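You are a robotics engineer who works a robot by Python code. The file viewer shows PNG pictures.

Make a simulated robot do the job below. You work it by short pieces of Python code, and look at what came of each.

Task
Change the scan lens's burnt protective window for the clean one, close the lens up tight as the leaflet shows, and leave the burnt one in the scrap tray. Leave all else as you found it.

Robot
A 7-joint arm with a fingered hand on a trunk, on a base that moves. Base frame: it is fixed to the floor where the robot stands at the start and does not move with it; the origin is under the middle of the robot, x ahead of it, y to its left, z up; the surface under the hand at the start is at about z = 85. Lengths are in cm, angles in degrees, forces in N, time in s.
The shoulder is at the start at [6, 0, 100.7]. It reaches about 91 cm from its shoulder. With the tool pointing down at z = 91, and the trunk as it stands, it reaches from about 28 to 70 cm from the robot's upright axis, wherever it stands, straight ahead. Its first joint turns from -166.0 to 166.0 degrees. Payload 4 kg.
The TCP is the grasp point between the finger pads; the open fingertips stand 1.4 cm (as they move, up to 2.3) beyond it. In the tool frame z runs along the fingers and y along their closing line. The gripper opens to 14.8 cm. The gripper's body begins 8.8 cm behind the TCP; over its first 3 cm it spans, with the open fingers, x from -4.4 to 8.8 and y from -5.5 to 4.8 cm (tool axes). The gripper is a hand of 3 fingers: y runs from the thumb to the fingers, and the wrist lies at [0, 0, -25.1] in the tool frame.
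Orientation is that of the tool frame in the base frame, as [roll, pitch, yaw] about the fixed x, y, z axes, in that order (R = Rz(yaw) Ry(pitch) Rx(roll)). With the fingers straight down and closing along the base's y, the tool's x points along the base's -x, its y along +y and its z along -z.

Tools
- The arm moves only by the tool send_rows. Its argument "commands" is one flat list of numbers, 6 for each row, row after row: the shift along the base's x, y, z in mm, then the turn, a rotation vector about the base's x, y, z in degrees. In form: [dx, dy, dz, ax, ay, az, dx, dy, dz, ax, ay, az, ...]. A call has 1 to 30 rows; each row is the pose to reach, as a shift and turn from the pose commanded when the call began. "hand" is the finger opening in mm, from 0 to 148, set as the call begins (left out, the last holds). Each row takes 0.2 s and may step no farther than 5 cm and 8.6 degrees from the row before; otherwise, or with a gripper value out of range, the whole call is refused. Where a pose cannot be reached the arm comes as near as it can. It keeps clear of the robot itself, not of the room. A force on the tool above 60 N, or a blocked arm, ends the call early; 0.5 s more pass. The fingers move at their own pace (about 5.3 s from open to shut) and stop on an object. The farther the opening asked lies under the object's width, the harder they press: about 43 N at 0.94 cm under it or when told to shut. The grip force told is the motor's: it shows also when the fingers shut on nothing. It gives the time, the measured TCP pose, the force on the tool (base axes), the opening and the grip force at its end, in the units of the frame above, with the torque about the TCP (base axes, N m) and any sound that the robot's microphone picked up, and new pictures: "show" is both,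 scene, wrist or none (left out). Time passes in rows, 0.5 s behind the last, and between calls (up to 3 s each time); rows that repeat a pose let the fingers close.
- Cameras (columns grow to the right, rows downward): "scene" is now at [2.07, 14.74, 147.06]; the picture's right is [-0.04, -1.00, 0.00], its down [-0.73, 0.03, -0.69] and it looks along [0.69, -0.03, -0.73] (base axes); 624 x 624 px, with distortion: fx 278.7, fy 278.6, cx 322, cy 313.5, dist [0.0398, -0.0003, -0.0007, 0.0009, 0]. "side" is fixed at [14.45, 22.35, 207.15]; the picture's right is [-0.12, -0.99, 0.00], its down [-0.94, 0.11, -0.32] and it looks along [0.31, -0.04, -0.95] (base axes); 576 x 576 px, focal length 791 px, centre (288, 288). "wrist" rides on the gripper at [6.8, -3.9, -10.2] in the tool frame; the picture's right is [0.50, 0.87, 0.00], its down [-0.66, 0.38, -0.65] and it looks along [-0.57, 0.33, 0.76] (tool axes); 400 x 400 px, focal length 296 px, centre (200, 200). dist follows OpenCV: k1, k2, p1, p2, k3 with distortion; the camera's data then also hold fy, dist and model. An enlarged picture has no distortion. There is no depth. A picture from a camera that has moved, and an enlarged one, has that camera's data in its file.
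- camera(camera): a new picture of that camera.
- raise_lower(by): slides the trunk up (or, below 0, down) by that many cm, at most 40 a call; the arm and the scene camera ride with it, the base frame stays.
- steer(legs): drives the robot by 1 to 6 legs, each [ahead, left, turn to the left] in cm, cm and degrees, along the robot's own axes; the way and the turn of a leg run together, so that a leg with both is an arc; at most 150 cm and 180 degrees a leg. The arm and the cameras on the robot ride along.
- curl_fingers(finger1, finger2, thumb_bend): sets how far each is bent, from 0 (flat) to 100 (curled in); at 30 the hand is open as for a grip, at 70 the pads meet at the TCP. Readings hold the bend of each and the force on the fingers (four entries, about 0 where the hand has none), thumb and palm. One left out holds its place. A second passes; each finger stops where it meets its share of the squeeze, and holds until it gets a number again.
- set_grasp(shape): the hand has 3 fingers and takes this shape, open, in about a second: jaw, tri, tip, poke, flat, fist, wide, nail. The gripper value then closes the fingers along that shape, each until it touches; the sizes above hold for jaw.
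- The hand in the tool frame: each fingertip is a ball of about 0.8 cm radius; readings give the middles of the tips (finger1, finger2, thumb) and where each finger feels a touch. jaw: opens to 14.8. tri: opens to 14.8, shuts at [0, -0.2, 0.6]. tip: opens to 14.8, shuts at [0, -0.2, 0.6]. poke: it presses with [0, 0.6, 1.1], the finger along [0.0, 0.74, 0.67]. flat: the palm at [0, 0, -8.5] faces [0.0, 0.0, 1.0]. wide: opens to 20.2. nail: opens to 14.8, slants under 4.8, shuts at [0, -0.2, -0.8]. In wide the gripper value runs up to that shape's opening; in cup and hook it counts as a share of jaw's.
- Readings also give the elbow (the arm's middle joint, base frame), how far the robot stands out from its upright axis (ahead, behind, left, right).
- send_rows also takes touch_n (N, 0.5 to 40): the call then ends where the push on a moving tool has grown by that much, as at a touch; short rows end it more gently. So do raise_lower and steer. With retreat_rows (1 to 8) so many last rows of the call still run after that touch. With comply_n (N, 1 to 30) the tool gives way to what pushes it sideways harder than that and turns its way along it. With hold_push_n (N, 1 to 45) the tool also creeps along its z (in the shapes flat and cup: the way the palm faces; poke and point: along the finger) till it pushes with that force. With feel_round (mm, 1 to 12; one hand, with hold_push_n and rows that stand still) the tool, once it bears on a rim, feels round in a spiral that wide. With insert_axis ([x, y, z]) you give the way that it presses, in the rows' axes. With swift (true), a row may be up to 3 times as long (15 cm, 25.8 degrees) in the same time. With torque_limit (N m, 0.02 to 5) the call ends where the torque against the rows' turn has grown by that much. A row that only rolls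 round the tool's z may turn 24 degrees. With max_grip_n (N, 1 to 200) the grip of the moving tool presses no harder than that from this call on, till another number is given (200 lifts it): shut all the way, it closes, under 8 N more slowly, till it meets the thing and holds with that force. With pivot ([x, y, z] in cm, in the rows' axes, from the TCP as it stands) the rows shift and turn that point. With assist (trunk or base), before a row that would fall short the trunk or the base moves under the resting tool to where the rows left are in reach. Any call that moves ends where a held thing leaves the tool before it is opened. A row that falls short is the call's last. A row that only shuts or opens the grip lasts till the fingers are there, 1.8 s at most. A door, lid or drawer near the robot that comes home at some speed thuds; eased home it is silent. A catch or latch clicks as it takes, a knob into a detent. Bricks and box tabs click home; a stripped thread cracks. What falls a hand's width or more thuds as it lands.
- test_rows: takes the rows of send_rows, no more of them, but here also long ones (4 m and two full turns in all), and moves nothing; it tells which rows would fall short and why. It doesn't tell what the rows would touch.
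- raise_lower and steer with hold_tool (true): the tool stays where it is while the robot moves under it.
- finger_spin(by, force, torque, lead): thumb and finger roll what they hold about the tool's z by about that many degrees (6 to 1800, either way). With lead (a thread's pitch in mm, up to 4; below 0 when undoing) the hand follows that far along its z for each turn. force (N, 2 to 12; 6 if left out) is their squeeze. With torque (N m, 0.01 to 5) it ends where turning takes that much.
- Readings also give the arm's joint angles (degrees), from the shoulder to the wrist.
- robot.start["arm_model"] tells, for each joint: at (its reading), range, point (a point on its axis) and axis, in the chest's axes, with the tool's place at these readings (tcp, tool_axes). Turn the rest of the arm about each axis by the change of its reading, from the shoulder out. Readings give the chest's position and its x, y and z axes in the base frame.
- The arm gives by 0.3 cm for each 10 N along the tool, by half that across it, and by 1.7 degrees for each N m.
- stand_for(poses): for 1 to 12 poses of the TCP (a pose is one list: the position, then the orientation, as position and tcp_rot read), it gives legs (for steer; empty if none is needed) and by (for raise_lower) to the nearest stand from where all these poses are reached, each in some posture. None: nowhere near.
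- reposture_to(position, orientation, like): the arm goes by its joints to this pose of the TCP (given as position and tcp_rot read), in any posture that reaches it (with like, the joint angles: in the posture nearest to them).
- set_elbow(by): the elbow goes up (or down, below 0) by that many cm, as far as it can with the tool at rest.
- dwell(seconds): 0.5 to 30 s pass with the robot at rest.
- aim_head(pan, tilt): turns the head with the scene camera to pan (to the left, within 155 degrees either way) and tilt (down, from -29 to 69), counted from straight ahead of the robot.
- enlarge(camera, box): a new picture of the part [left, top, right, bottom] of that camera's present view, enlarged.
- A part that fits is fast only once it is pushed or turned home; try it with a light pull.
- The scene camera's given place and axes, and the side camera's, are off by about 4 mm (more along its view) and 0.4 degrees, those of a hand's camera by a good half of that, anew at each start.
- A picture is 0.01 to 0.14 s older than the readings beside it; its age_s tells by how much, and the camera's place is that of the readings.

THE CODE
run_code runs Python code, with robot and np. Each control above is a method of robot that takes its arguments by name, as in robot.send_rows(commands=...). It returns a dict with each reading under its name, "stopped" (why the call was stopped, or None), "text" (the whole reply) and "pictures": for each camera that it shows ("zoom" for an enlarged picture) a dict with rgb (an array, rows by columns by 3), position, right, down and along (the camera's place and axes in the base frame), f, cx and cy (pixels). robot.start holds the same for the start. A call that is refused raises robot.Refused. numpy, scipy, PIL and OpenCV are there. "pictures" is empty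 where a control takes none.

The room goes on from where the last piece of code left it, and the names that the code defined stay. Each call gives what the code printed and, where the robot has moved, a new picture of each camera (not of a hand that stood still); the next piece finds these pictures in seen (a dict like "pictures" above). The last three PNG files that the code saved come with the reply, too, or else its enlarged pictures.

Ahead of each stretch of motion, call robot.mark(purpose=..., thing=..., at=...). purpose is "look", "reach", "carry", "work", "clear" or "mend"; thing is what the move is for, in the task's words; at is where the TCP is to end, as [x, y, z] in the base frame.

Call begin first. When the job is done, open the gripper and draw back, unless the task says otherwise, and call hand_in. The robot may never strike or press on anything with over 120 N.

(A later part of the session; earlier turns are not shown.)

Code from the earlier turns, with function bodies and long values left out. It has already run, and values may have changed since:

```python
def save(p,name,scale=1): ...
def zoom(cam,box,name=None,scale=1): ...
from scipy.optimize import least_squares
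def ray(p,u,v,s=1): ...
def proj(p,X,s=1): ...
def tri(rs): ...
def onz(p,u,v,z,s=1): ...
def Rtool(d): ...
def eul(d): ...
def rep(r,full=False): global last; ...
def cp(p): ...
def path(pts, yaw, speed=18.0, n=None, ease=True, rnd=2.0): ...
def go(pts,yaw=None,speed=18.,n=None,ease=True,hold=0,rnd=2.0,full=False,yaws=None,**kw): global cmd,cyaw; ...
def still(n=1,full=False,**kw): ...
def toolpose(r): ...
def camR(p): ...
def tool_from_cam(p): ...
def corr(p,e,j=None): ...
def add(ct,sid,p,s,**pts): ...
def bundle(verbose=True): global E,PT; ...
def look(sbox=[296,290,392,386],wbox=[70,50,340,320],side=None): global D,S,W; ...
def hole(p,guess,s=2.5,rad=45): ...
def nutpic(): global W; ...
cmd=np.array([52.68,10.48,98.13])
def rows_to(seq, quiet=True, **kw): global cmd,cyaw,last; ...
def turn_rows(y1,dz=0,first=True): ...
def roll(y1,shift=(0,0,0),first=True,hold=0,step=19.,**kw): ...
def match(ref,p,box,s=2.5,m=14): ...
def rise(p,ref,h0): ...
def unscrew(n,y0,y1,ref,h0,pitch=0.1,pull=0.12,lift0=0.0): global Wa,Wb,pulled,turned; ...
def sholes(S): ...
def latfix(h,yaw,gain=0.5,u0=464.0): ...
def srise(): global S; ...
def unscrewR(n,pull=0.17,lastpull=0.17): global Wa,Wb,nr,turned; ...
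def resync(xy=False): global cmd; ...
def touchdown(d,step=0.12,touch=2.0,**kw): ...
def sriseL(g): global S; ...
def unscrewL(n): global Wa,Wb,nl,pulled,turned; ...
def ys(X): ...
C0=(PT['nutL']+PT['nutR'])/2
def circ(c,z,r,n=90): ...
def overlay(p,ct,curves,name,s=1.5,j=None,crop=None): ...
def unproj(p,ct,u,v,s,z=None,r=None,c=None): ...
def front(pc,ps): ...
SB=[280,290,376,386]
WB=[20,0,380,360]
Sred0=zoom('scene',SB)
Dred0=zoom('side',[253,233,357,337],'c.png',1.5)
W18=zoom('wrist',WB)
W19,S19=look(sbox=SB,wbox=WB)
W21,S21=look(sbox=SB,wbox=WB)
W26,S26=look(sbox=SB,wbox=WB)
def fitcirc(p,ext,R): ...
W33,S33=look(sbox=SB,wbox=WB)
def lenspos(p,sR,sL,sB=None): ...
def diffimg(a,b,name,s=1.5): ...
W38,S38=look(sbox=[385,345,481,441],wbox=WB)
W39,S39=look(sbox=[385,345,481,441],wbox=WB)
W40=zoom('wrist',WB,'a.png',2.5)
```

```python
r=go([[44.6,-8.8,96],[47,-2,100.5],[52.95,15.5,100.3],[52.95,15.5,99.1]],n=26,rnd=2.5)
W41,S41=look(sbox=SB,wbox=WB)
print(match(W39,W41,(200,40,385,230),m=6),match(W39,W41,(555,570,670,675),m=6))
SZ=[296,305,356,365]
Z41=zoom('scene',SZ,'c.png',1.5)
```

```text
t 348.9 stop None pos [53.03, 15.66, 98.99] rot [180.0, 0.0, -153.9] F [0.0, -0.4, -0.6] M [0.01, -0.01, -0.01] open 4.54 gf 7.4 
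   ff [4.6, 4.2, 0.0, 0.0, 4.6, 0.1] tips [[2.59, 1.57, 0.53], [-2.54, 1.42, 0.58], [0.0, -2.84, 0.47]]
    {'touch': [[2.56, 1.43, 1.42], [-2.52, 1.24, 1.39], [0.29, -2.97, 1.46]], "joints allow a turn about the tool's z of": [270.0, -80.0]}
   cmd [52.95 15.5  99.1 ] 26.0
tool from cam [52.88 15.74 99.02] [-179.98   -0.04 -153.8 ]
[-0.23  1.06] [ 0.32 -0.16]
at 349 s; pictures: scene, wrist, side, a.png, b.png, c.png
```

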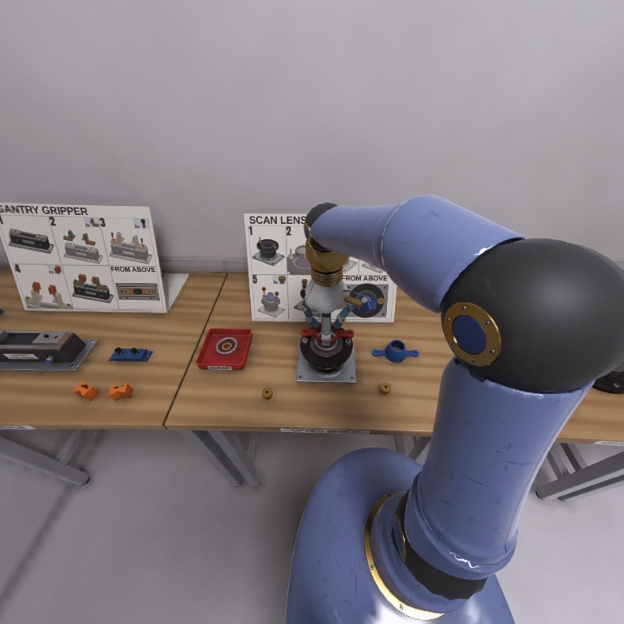

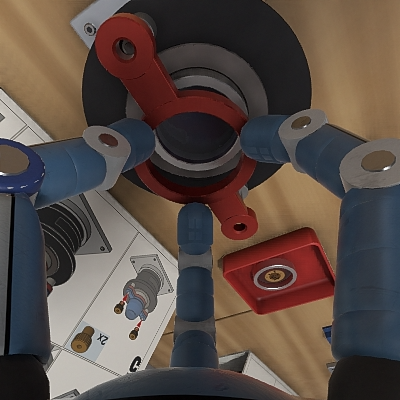

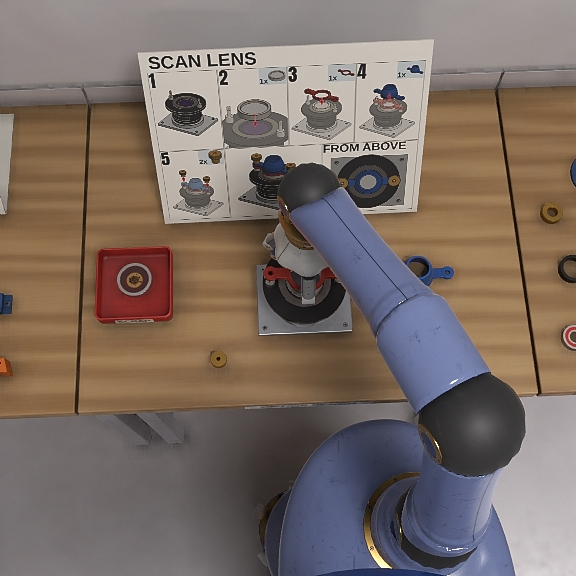

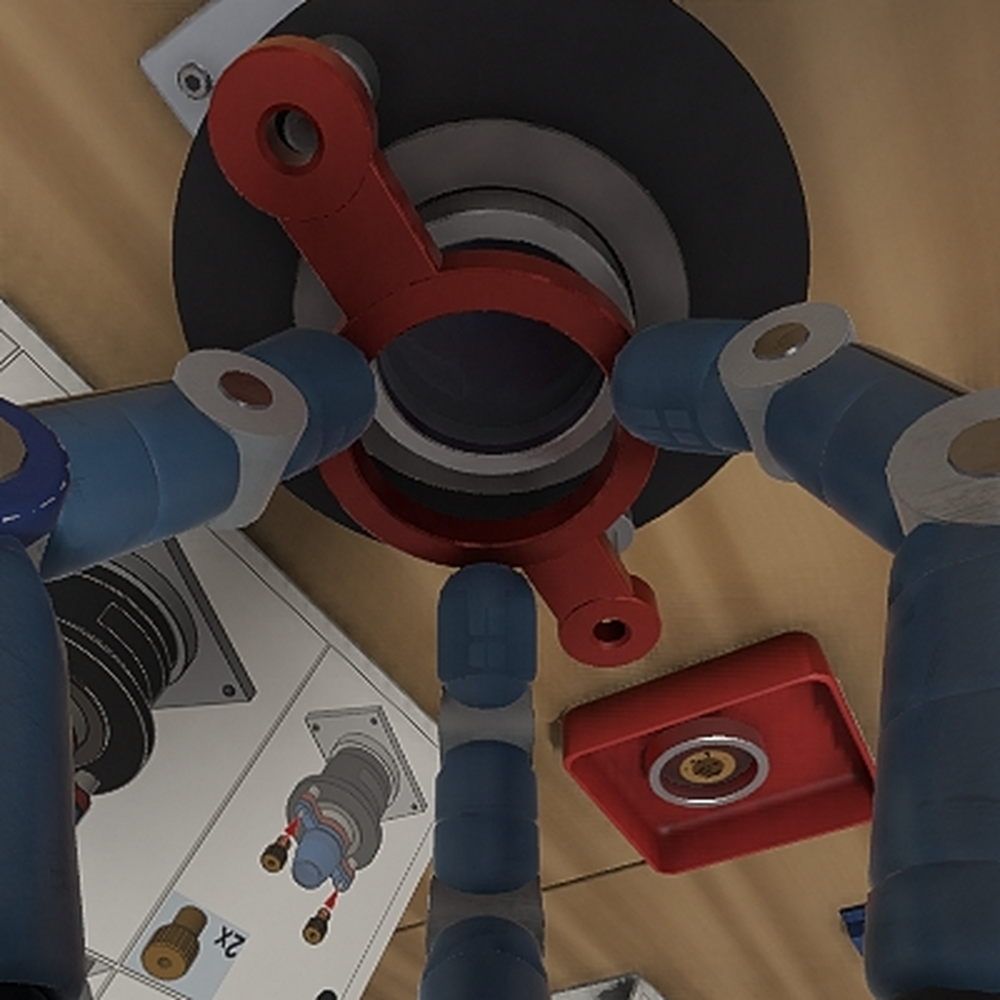

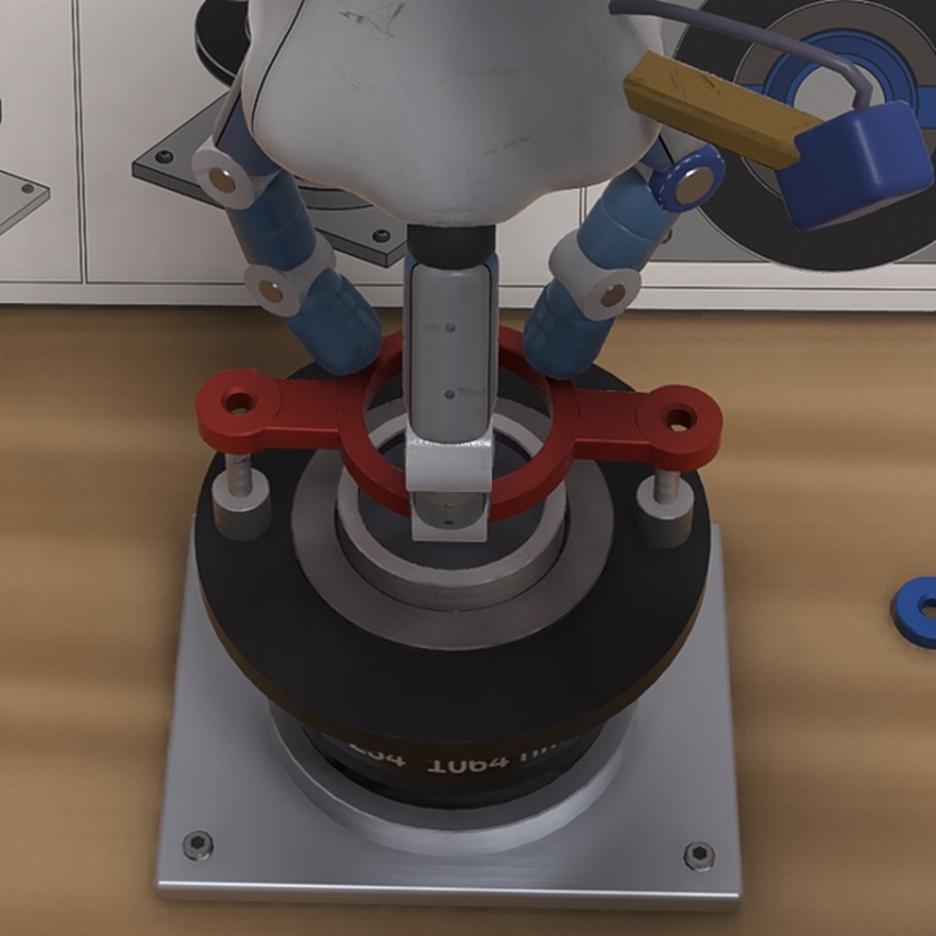

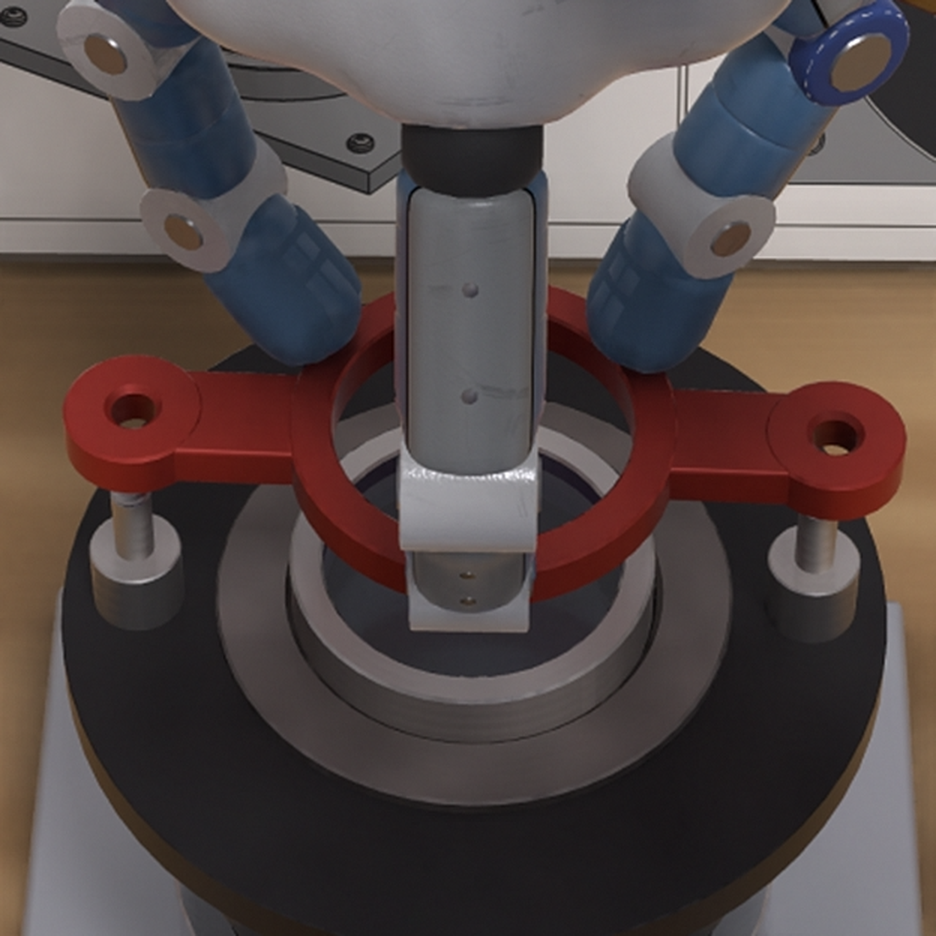

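```python
def regwrist(p,sB,fl,fr,gtop):
    def f(x):
        q=corr(p,E['wrist'],np.r_[x,0,0,0]);a=proj(q,circ(C0,93.0,6.39,720),2.5);g=proj(q,circ(C0,93.35,4.03,720),2.5)
        return np.r_[proj(q,PT['sBR'],2.5)-sB,a[:,0].min()-fl,a[:,0].max()-fr,g[:,1].min()-gtop]
    s=least_squares(f,[0,0,0.]);print('  reg',s.x,s.fun);return corr(p,E['wrist'],np.r_[s.x,0,0,0])
def holes3(q,wR,wL,Sp,sR,sL):
    c=corr(Sp,E['scene']);a=tri([ray(q,*wR,2.5),ray(c,*sR,1.5)]);b=tri([ray(q,*wL,2.5),ray(c,*sL,1.5)])
    print('  R',a[0],a[1][0],'L',b[0],b[1][0],'span',np.linalg.norm(a[0]-b[0]));return a[0],b[0]
print('studs (W26)');q26=regwrist(W26,(187,79),165,812,116);st26=holes3(q26,(298,128),(612,600),S26,(669,443),(236,436))
print('studs (W33)');q33=regwrist(W33,(157,118),121,864,181);st33=holes3(q33,(263,211),(634,713),S33,(669,443),(236,436))
print('home (W19)');q19=regwrist(W19,(142,109),101,868,171);h19=holes3(q19,(268,162),(624,670),S19,(668,478),(237,470))
print('lifted (W21)');q21=regwrist(W21,(181,85),157,815,126);h21=holes3(q21,(271,165),(626,672),S21,(675,402),(232,395))
print('now');q41=regwrist(W41,(192,81),173,809,120);h41=holes3(q41,(289,138),(609,632),Z41,(836,436),(133,409))
def report(h,ref):
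    d=(h[0]+h[1]-ref[0]-ref[1])/2;a=h[1]-h[0];b=ref[1]-ref[0]
    dy=np.degrees(np.arctan2(a[1],a[0])-np.arctan2(b[1],b[0]));print('offset',d,'yaw',round(dy,2),'R',h[0]-ref[0],'L',h[1]-ref[1]);return d,dy
for ref in (st26,st33,h19,h21): report(h41,ref)
Dn=zoom('side',[253,233,357,337],'c.png',1.5)
```

```text
studs (W26)
  reg [ 0.01 -0.08 -0.1 ] [ 0.26  0.9  -0.23  0.03 -0.62]
  R [52.63 10.53 96.3 ] [-0. -0. -0.] L [53.43 20.89 96.23] [0.01 0.01 0.01] span 10.390579283475827
studs (W33)
  reg [ 0.02 -0.15 -0.03] [ 0.21  0.22 -0.16  0.01 -0.14]
  R [52.62 10.52 96.28] [-0.01 -0.01 -0.  ] L [53.39 20.88 96.23] [-0.01 -0.   -0.01] span 10.390441786163251
home (W19)
  reg [ 0.06 -0.11 -0.03] [ 0.8   0.95 -0.61  0.02 -0.61]
  R [52.55 10.5  95.05] [0.   0.01 0.  ] L [53.39 20.94 94.97] [0.01 0.   0.01] span 10.470754913245772
lifted (W21)
  reg [-0.02 -0.12 -0.12] [ 0.5   1.49 -0.44  0.05 -1.02]
  R [52.4  10.5  98.09] [-0.01 -0.02 -0.01] L [53.33 20.89 97.86] [-0.01 -0.   -0.01] span 10.429125188841073
now
  reg [ 0.08 -0.18 -0.11] [ 1.06  1.35 -0.86  0.03 -0.93]
  R [52.57 10.38 97.27] [0.   0.01 0.  ] L [53.56 20.76 97.33] [0. 0. 0.] span 10.427195533471878
offset [ 0.03 -0.14  1.04] yaw -1.03 R [-0.07 -0.15  0.97] L [ 0.12 -0.13  1.1 ]
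offset [ 0.05 -0.13  1.05] yaw -1.2 R [-0.06 -0.14  0.99] L [ 0.16 -0.12  1.1 ]
offset [ 0.09 -0.14  2.29] yaw -0.88 R [ 0.02 -0.12  2.23] L [ 0.17 -0.17  2.36]
offset [ 0.2  -0.12 -0.67] yaw -0.36 R [ 0.17 -0.12 -0.81] L [ 0.23 -0.12 -0.53]
at 349 s; pictures: c.png
```

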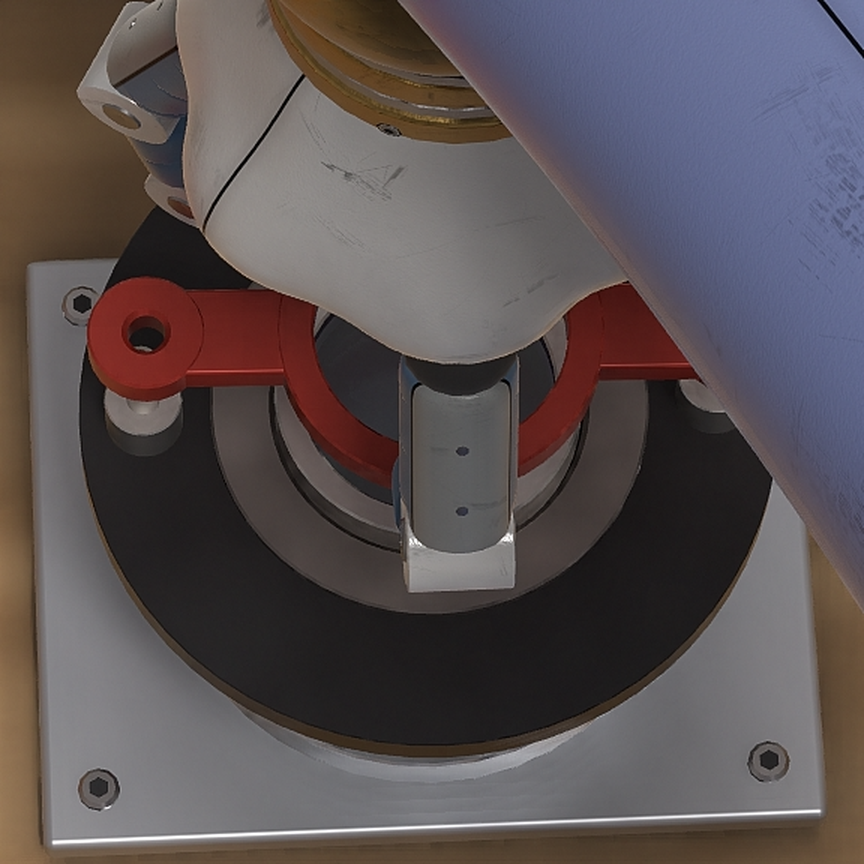

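```python
r=go(cmd+[-0.05,0.135,-0.08],yaw=27.0,n=2)
W42,S42=look(sbox=SB,wbox=WB);Z42=zoom('scene',SZ,'b.png',1.5)
def track(W0,W1,Z0,Z1,sB,fl,fr,gt,wR,wL,sR,sL):
    m=lambda A,B,c,h,s,mm=8: match(A,B,(c[0]-h,c[1]-h,c[0]+h,c[1]+h),s=s,m=mm)
    sB2=np.array(sB)+m(W0,W1,sB,17,2.5);fl2=fl+m(W0,W1,(fl,255),30,2.5,4)[0];fr2=fr+m(W0,W1,(fr,245),30,2.5,4)[0];gt2=gt+match(W0,W1,(400,gt-20,600,gt+50),m=5)[1]
    q=regwrist(W1,sB2,fl2,fr2,gt2)
    return holes3(q,np.array(wR)+m(W0,W1,wR,75,2.5),np.array(wL)+m(W0,W1,wL,40,2.5),Z1,np.array(sR)+m(Z0,Z1,sR,65,1.5,25),np.array(sL)+m(Z0,Z1,sL,65,1.5,25))
h42=track(W41,W42,Z41,Z42,(192,81),173,809,120,(289,138),(609,632),(836,436),(133,409))
for ref in (st26,h19): report(h42,ref)
```

```text
t 349.8 stop None pos [52.92, 15.67, 98.79] rot [-180.0, 0.0, -153.1] F [-0.4, -0.8, -0.6] M [0.01, -0.02, -0.03] open 4.54 gf 7.6 
   ff [4.6, 4.2, 0.0, 0.0, 4.6, 0.1] tips [[2.59, 1.57, 0.53], [-2.54, 1.42, 0.58], [0.0, -2.84, 0.47]]
    {'touch': [[2.64, 1.38, 1.36], [-2.51, 1.28, 1.4], [0.23, -2.99, 1.32]], "joints allow a turn about the tool's z of": [270.0, -80.0]}
   cmd [52.9  15.63 99.02] 27.0
tool from cam [52.77 15.71 98.81] [-179.99   -0.01 -153.05]
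  reg [ 0.13 -0.06  0.01] [ 1.11  1.3  -0.9   0.03 -0.9 ]
  R [52.56 10.46 97.22] [0.01 0.01 0.  ] L [53.43 20.85 97.25] [0. 0. 0.] span 10.4300367251849
offset [-0.04 -0.06  0.97] yaw -0.33 R [-0.07 -0.08  0.92] L [-0.01 -0.04  1.02]
offset [ 0.03 -0.06  2.23] yaw -0.18 R [ 0.01 -0.04  2.17] L [ 0.04 -0.09  2.28]
at 350 s; pictures: scene, wrist, side, a.png, b.png
```

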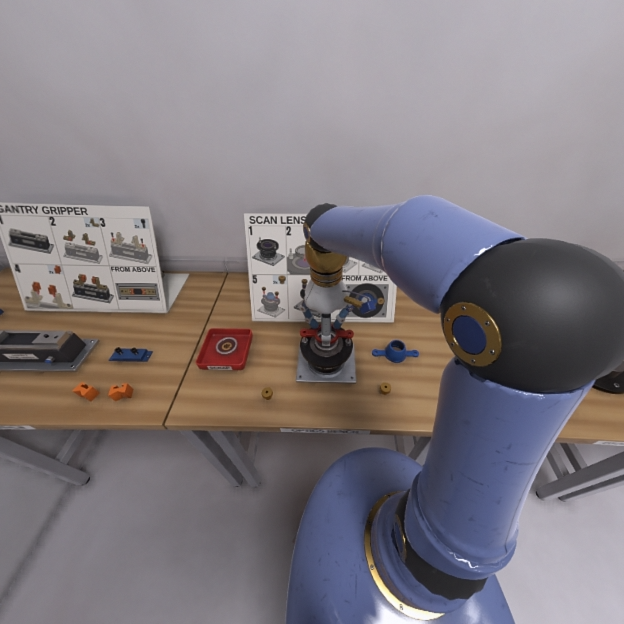

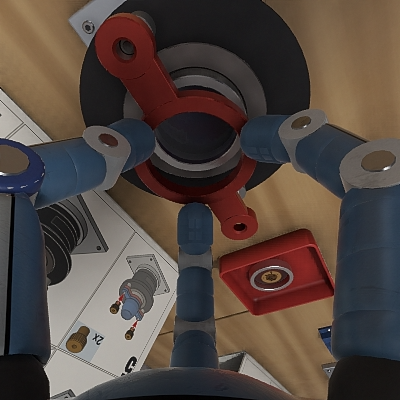

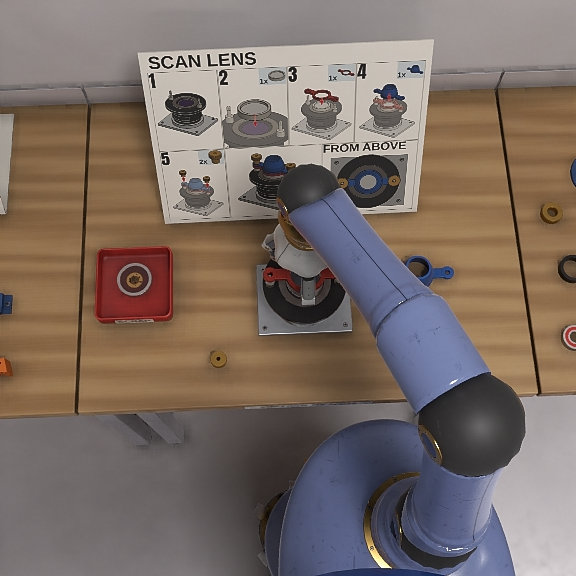

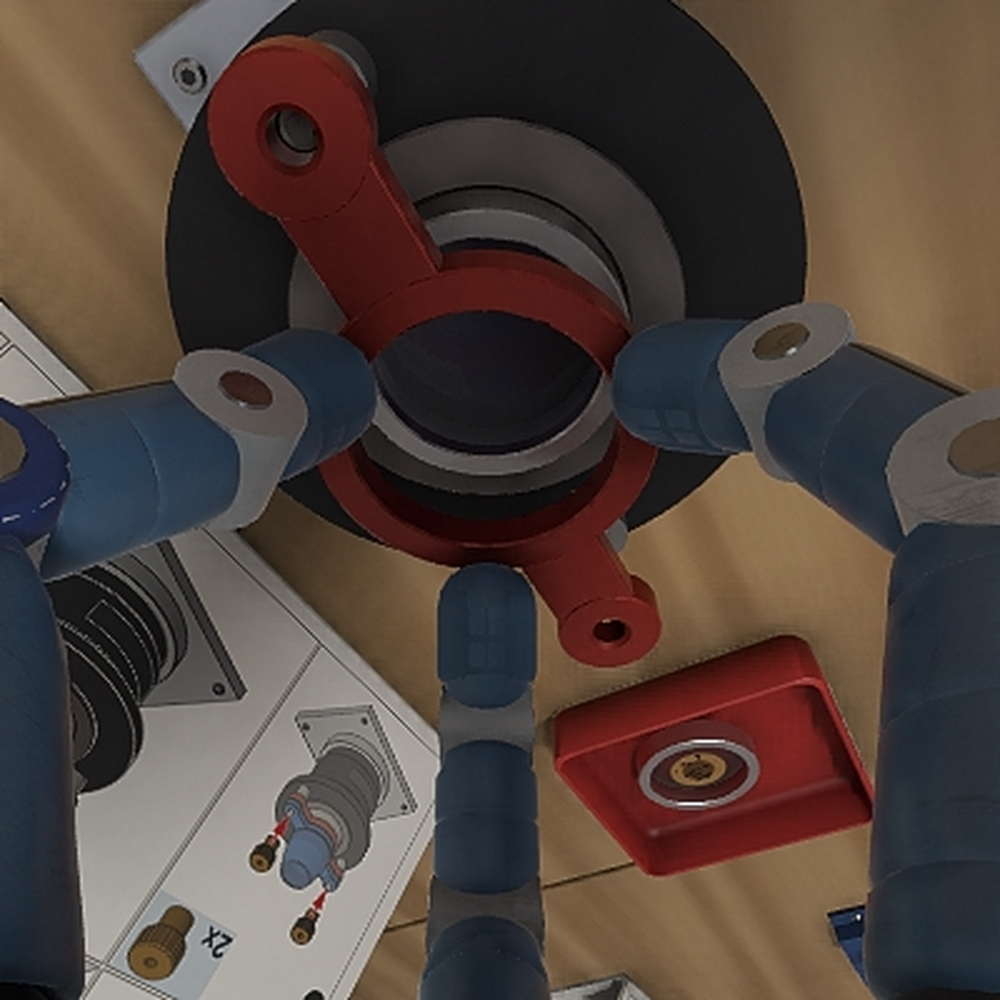

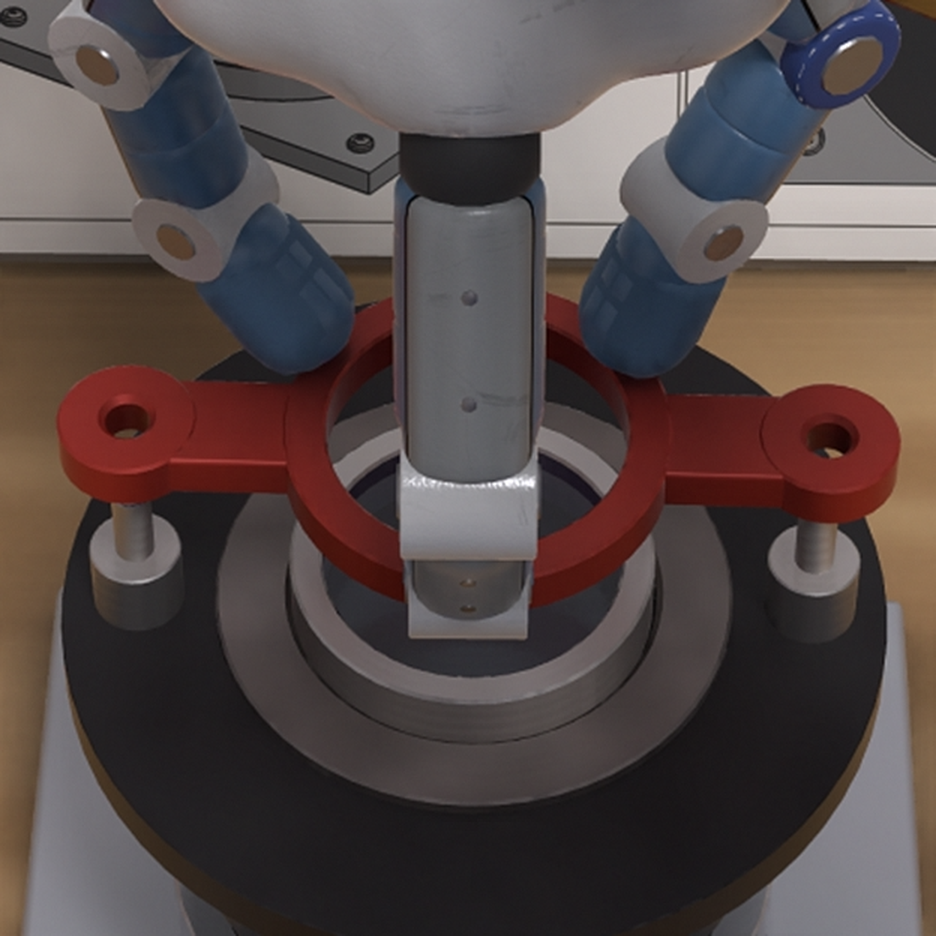

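```python
c0=cmd.copy()
r=go([c0+[0.01,0.045,-0.1],c0+[0.01,0.045,-2.7]],yaw=27.2,yaws=lambda X:np.full(len(X),27.2),n=18,ease=False,rnd=0.03,touch_n=2.5)
if r['stopped']: resync()
W43,S43=look(sbox=SB,wbox=WB);Z43=zoom('scene',SZ,'b.png',1.5)
```

```text
t 352.7 stop stopped in row 12: the force on the tool changed by as much as was asked; the commanded pose now lies on the row's line, as far along as the tool got pos [52.89, 15.65, 97.3] rot [180.0, 0.1, -152.5] F [1.3, 0.3, -0.9] M [0.02, 0.0, 0.0] open 4.54 gf 7.9 
   ff [4.5, 4.1, 0.0, 0.1, 4.9, 0.0] tips [[2.59, 1.57, 0.53], [-2.54, 1.42, 0.58], [0.0, -2.84, 0.47]]
    {'touch': [[2.6, 1.39, 1.42], [-2.59, 1.32, 1.34], [0.19, -3.05, 1.37]], "joints allow a turn about the tool's z of": [270.0, -80.0], 'stopped in row 12': "the force on the tool changed by as much as was asked; the commanded pose now lies on the row's line, as far along as the tool got"}
   cmd [52.91 15.68 96.32] 27.2
!!! STOPPED: cmd must be resynced: stopped in row 12: the force on the tool changed by as much as was asked; the commanded pose now lies on the row's line, as far along as the tool got
resync [52.9  15.62 97.35] -> [52.91 15.68 97.35]
tool from cam [52.9  15.69 97.4 ] [-179.94    0.08 -152.67]
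at 353 s; pictures: scene, wrist, side, a.png, b.png
```

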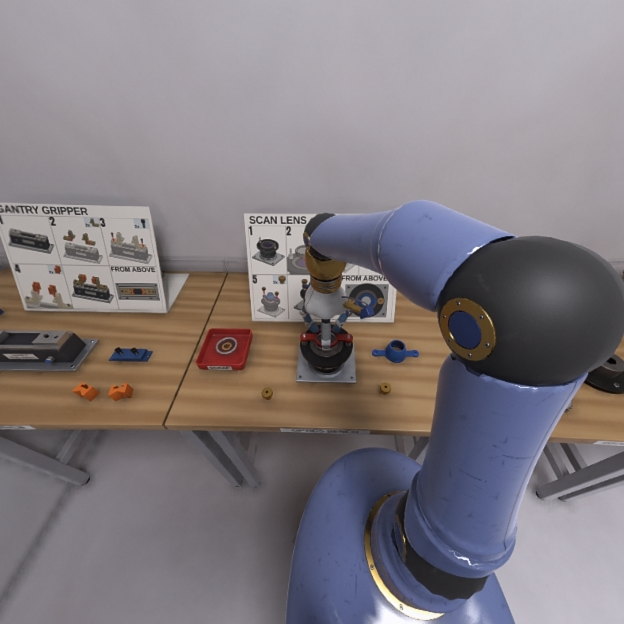

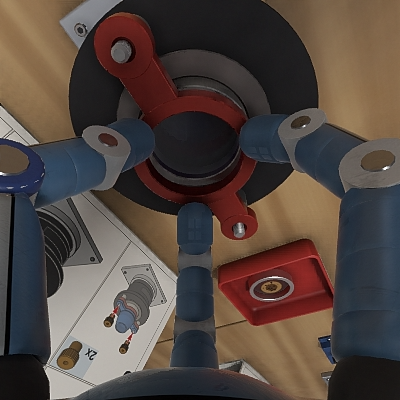

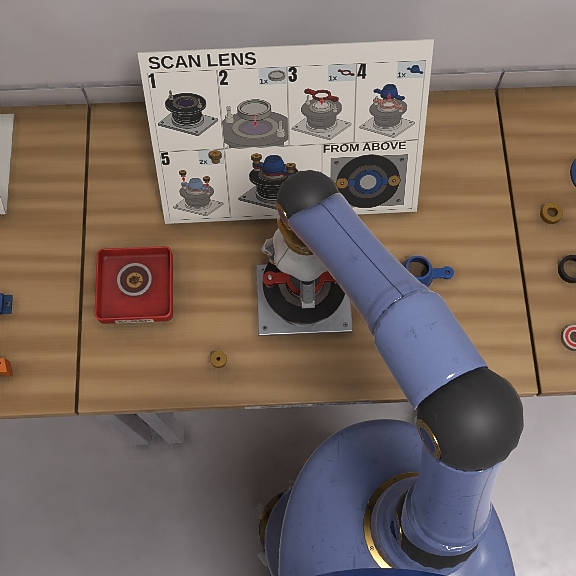

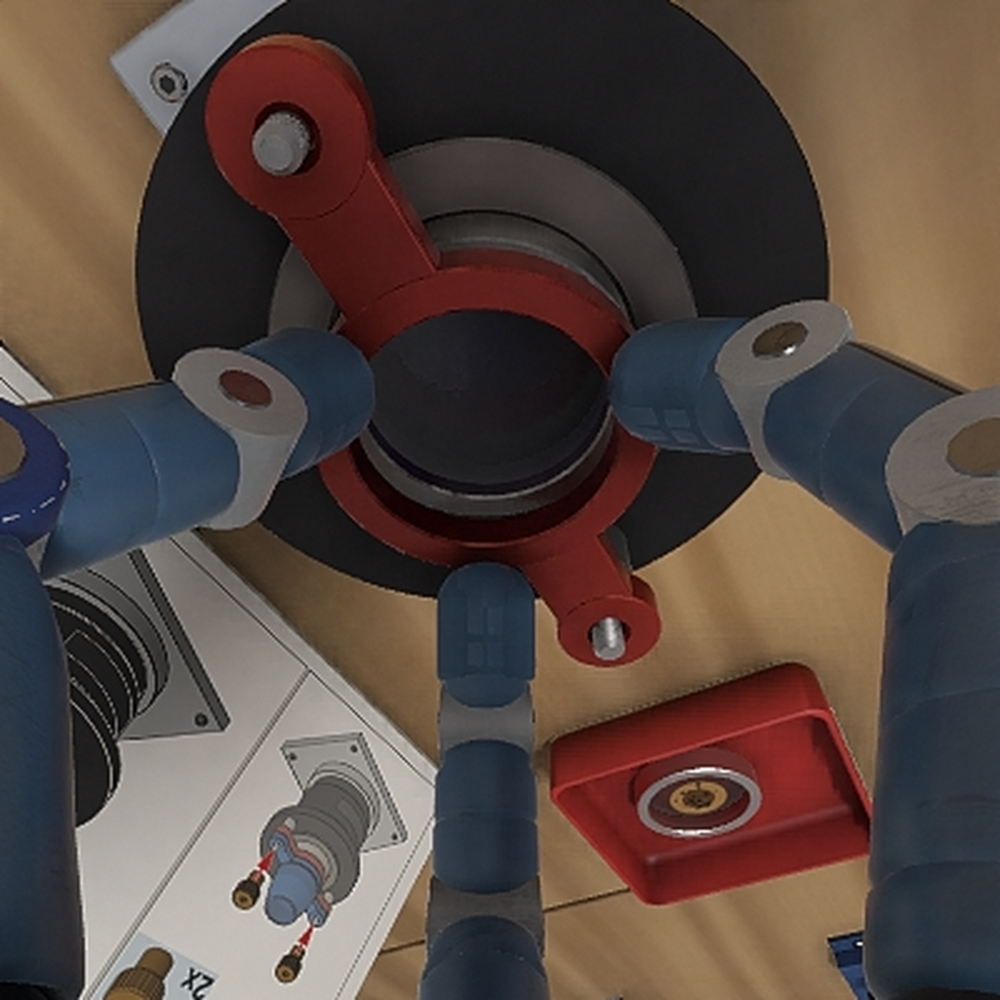

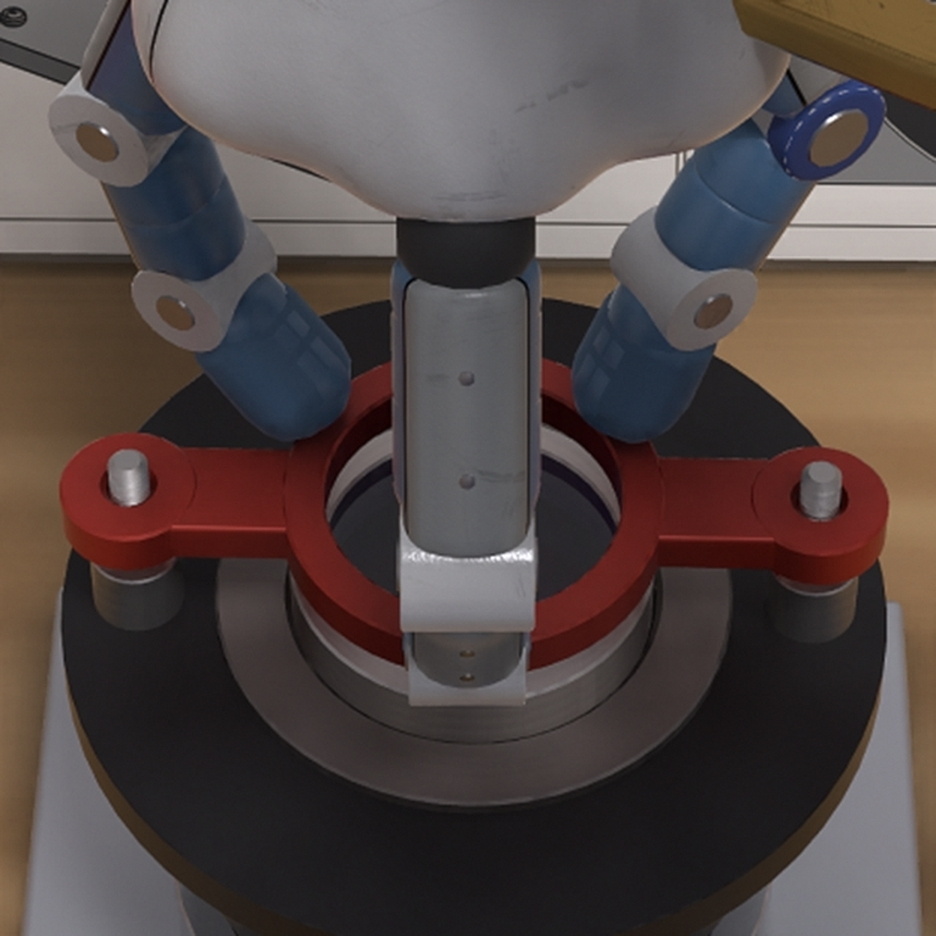

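```python
c0=cmd.copy()
r=go([c0+[0.05,-0.01,-0.1],c0+[0.05,-0.01,-1.15]],n=8,ease=False,rnd=0.03,touch_n=4.0)
if r['stopped']: resync()
W44,S44=look(sbox=SB,wbox=WB);diffimg(Sred0,S44,'c.png')
```

```text
t 354.7 stop stopped in row 7: the force on the tool changed by as much as was asked; the commanded pose now lies on the row's line, as far along as the tool got pos [52.98, 15.65, 96.65] rot [180.0, 0.1, -152.5] F [-0.4, 1.0, 1.7] M [-0.05, 0.01, 0.02] open 4.51 gf 8.3 
   ff [5.1, 4.6, 0.1, 0.0, 5.7, 0.1] tips [[2.59, 1.57, 0.53], [-2.54, 1.42, 0.58], [0.0, -2.84, 0.47]]
    {'touch': [[2.6, 1.43, 1.42], [-2.51, 1.4, 1.48], [0.08, -3.07, 1.38]], "joints allow a turn about the tool's z of": [270.0, -80.0], 'stopped in row 7': "the force on the tool changed by as much as was asked; the commanded pose now lies on the row's line, as far along as the tool got"}
   cmd [52.96 15.67 96.2 ] 27.2
!!! STOPPED: cmd must be resynced: stopped in row 7: the force on the tool changed by as much as was asked; the commanded pose now lies on the row's line, as far along as the tool got
resync [52.99 15.66 96.6 ] -> [52.96 15.67 96.6 ]
tool from cam [53.   15.77 96.55] [-179.92    0.05 -152.68]
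at 355 s; pictures: scene, wrist, side, a.png, b.png, c.png
```

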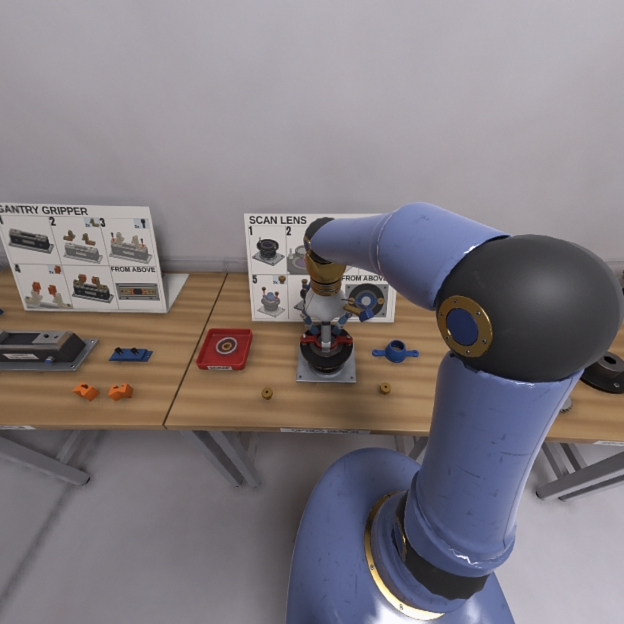

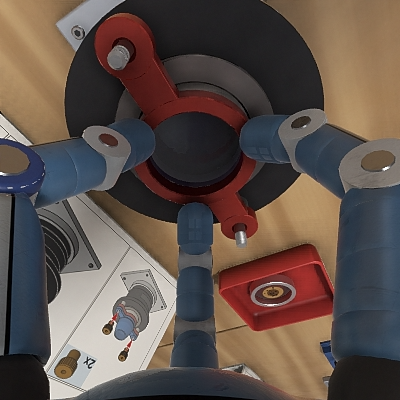

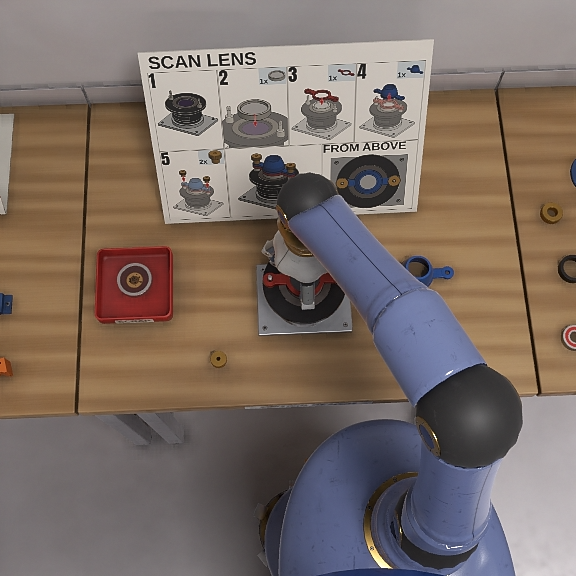

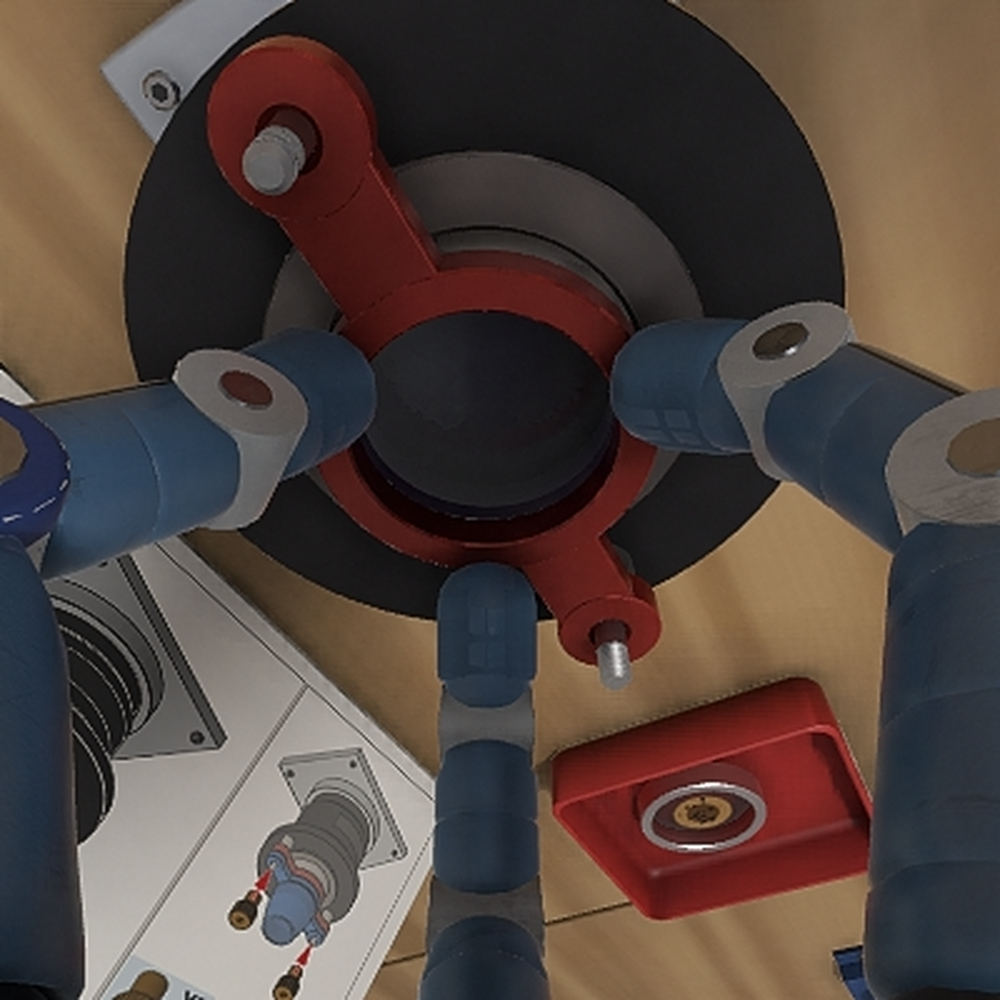

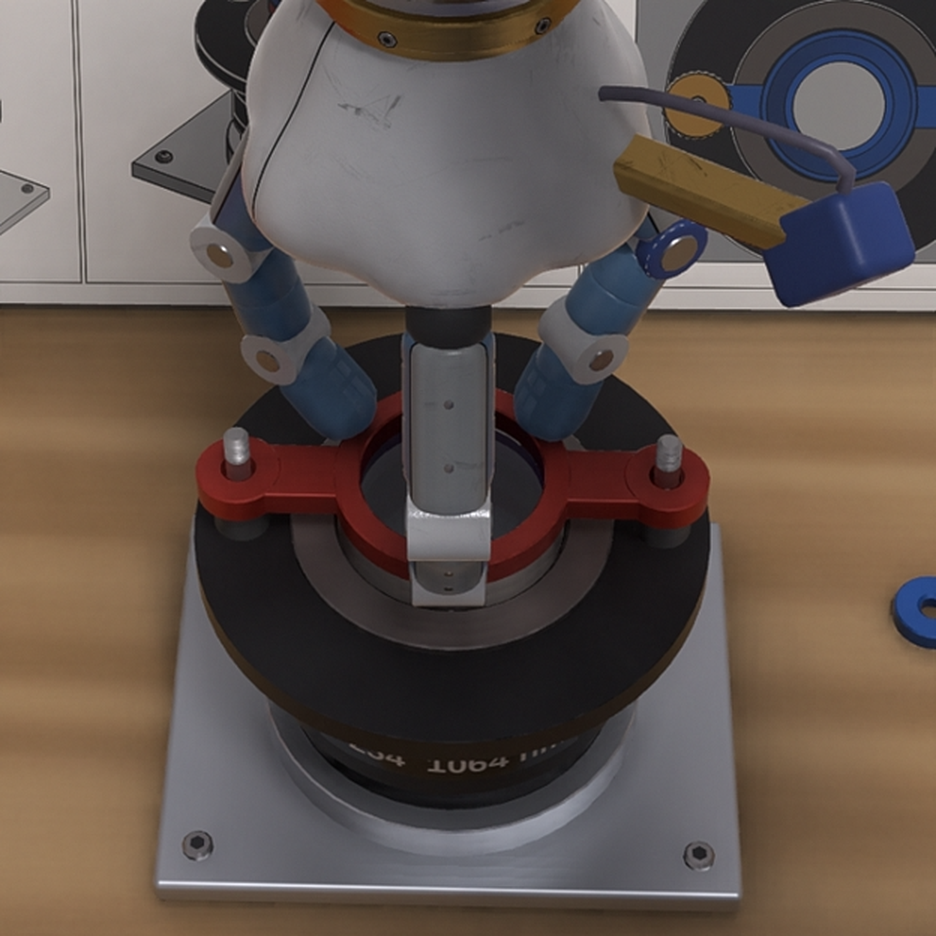

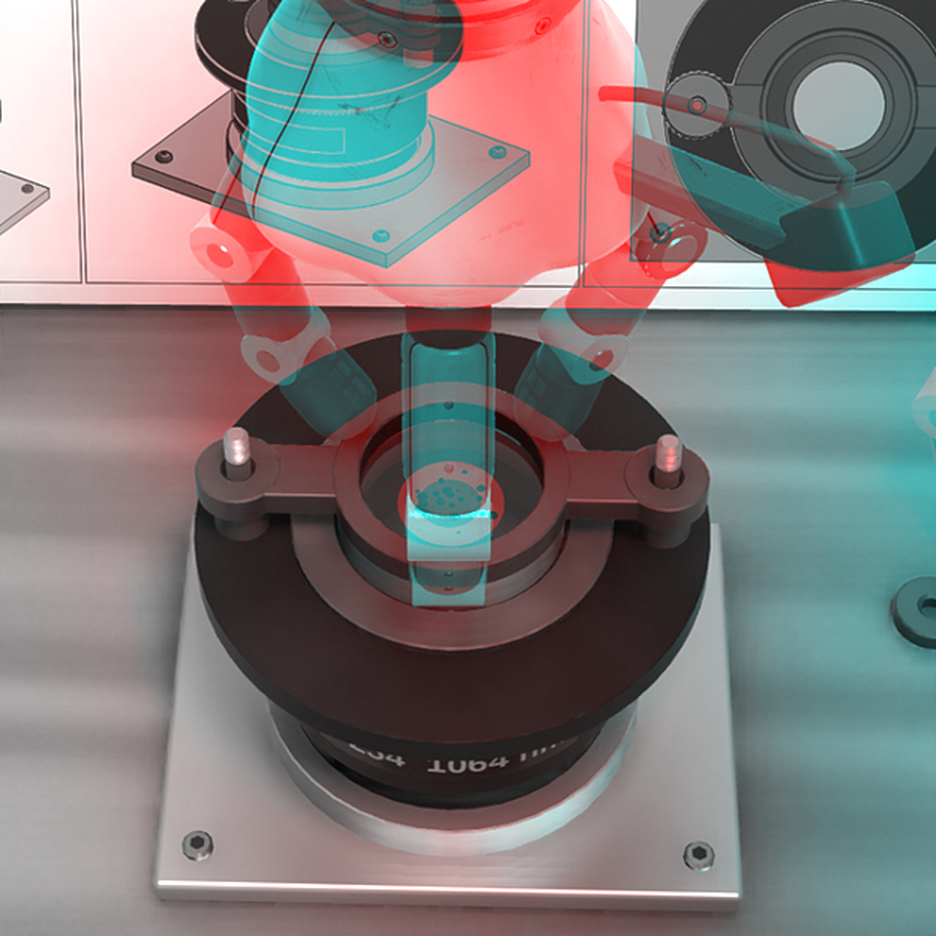

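```python
robot.mark(purpose='clear',thing='red clamp ring',at=[52.96,15.67,99.7])
r=still(1,hand=62)
robot.mark(purpose='reach',thing='blue nozzle',at=[55,-3,86.75])
r=go([[52.96,15.67,100],[55,-3,99.5],[55,-3,86.78]],yaw=26,speed=20,hand=68)
W45,S45=look(sbox=SB,wbox=WB,side=[253,233,357,337])
print(match(W18,W45,(200,40,385,230),m=8),match(W18,W45,(565,575,685,675),m=8))
diffimg(Sred0,S45,'b.png');diffimg(Dred0,D,'c.png')
```

```text
t 355.7 stop None pos [52.97, 15.66, 96.62] rot [180.0, 0.1, -152.6] F [-0.2, -0.1, 0.3] M [0.01, 0.0, 0.0] open 6.28 gf 0.1 
   ff [0.0, 0.0, 0.1, 0.1, 0.0, 0.0] tips [[3.46, 1.99, 0.61], [-3.37, 2.05, 0.64], [-0.01, -3.87, 0.53]]
    {'mean force': [0.32, 0.28, 0.61], "joints allow a turn about the tool's z of": [270.0, -80.0]}
t 358.6 stop None pos [54.84, -3.1, 86.85] rot [179.9, -0.1, -154.0] F [0.1, -0.5, -0.9] M [-0.02, 0.0, 0.02] open 6.82 gf 0.0 
   ff [0.0, 0.1, 0.0, 0.1, 0.0, 0.0] tips [[3.58, 2.14, 0.68], [-3.55, 1.99, 0.61], [-0.01, -4.19, 0.6]]
    {"joints allow a turn about the tool's z of": [350.0, -100.0]}
   cmd [55.   -3.   86.78] 26.0
tool from cam [54.97 -2.96 86.86] [ 179.92   -0.07 -154.06]
[-4.33  8.96] [-6.23 -2.59]
at 359 s; pictures: scene, wrist, side, a.png, b.png, c.png
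```

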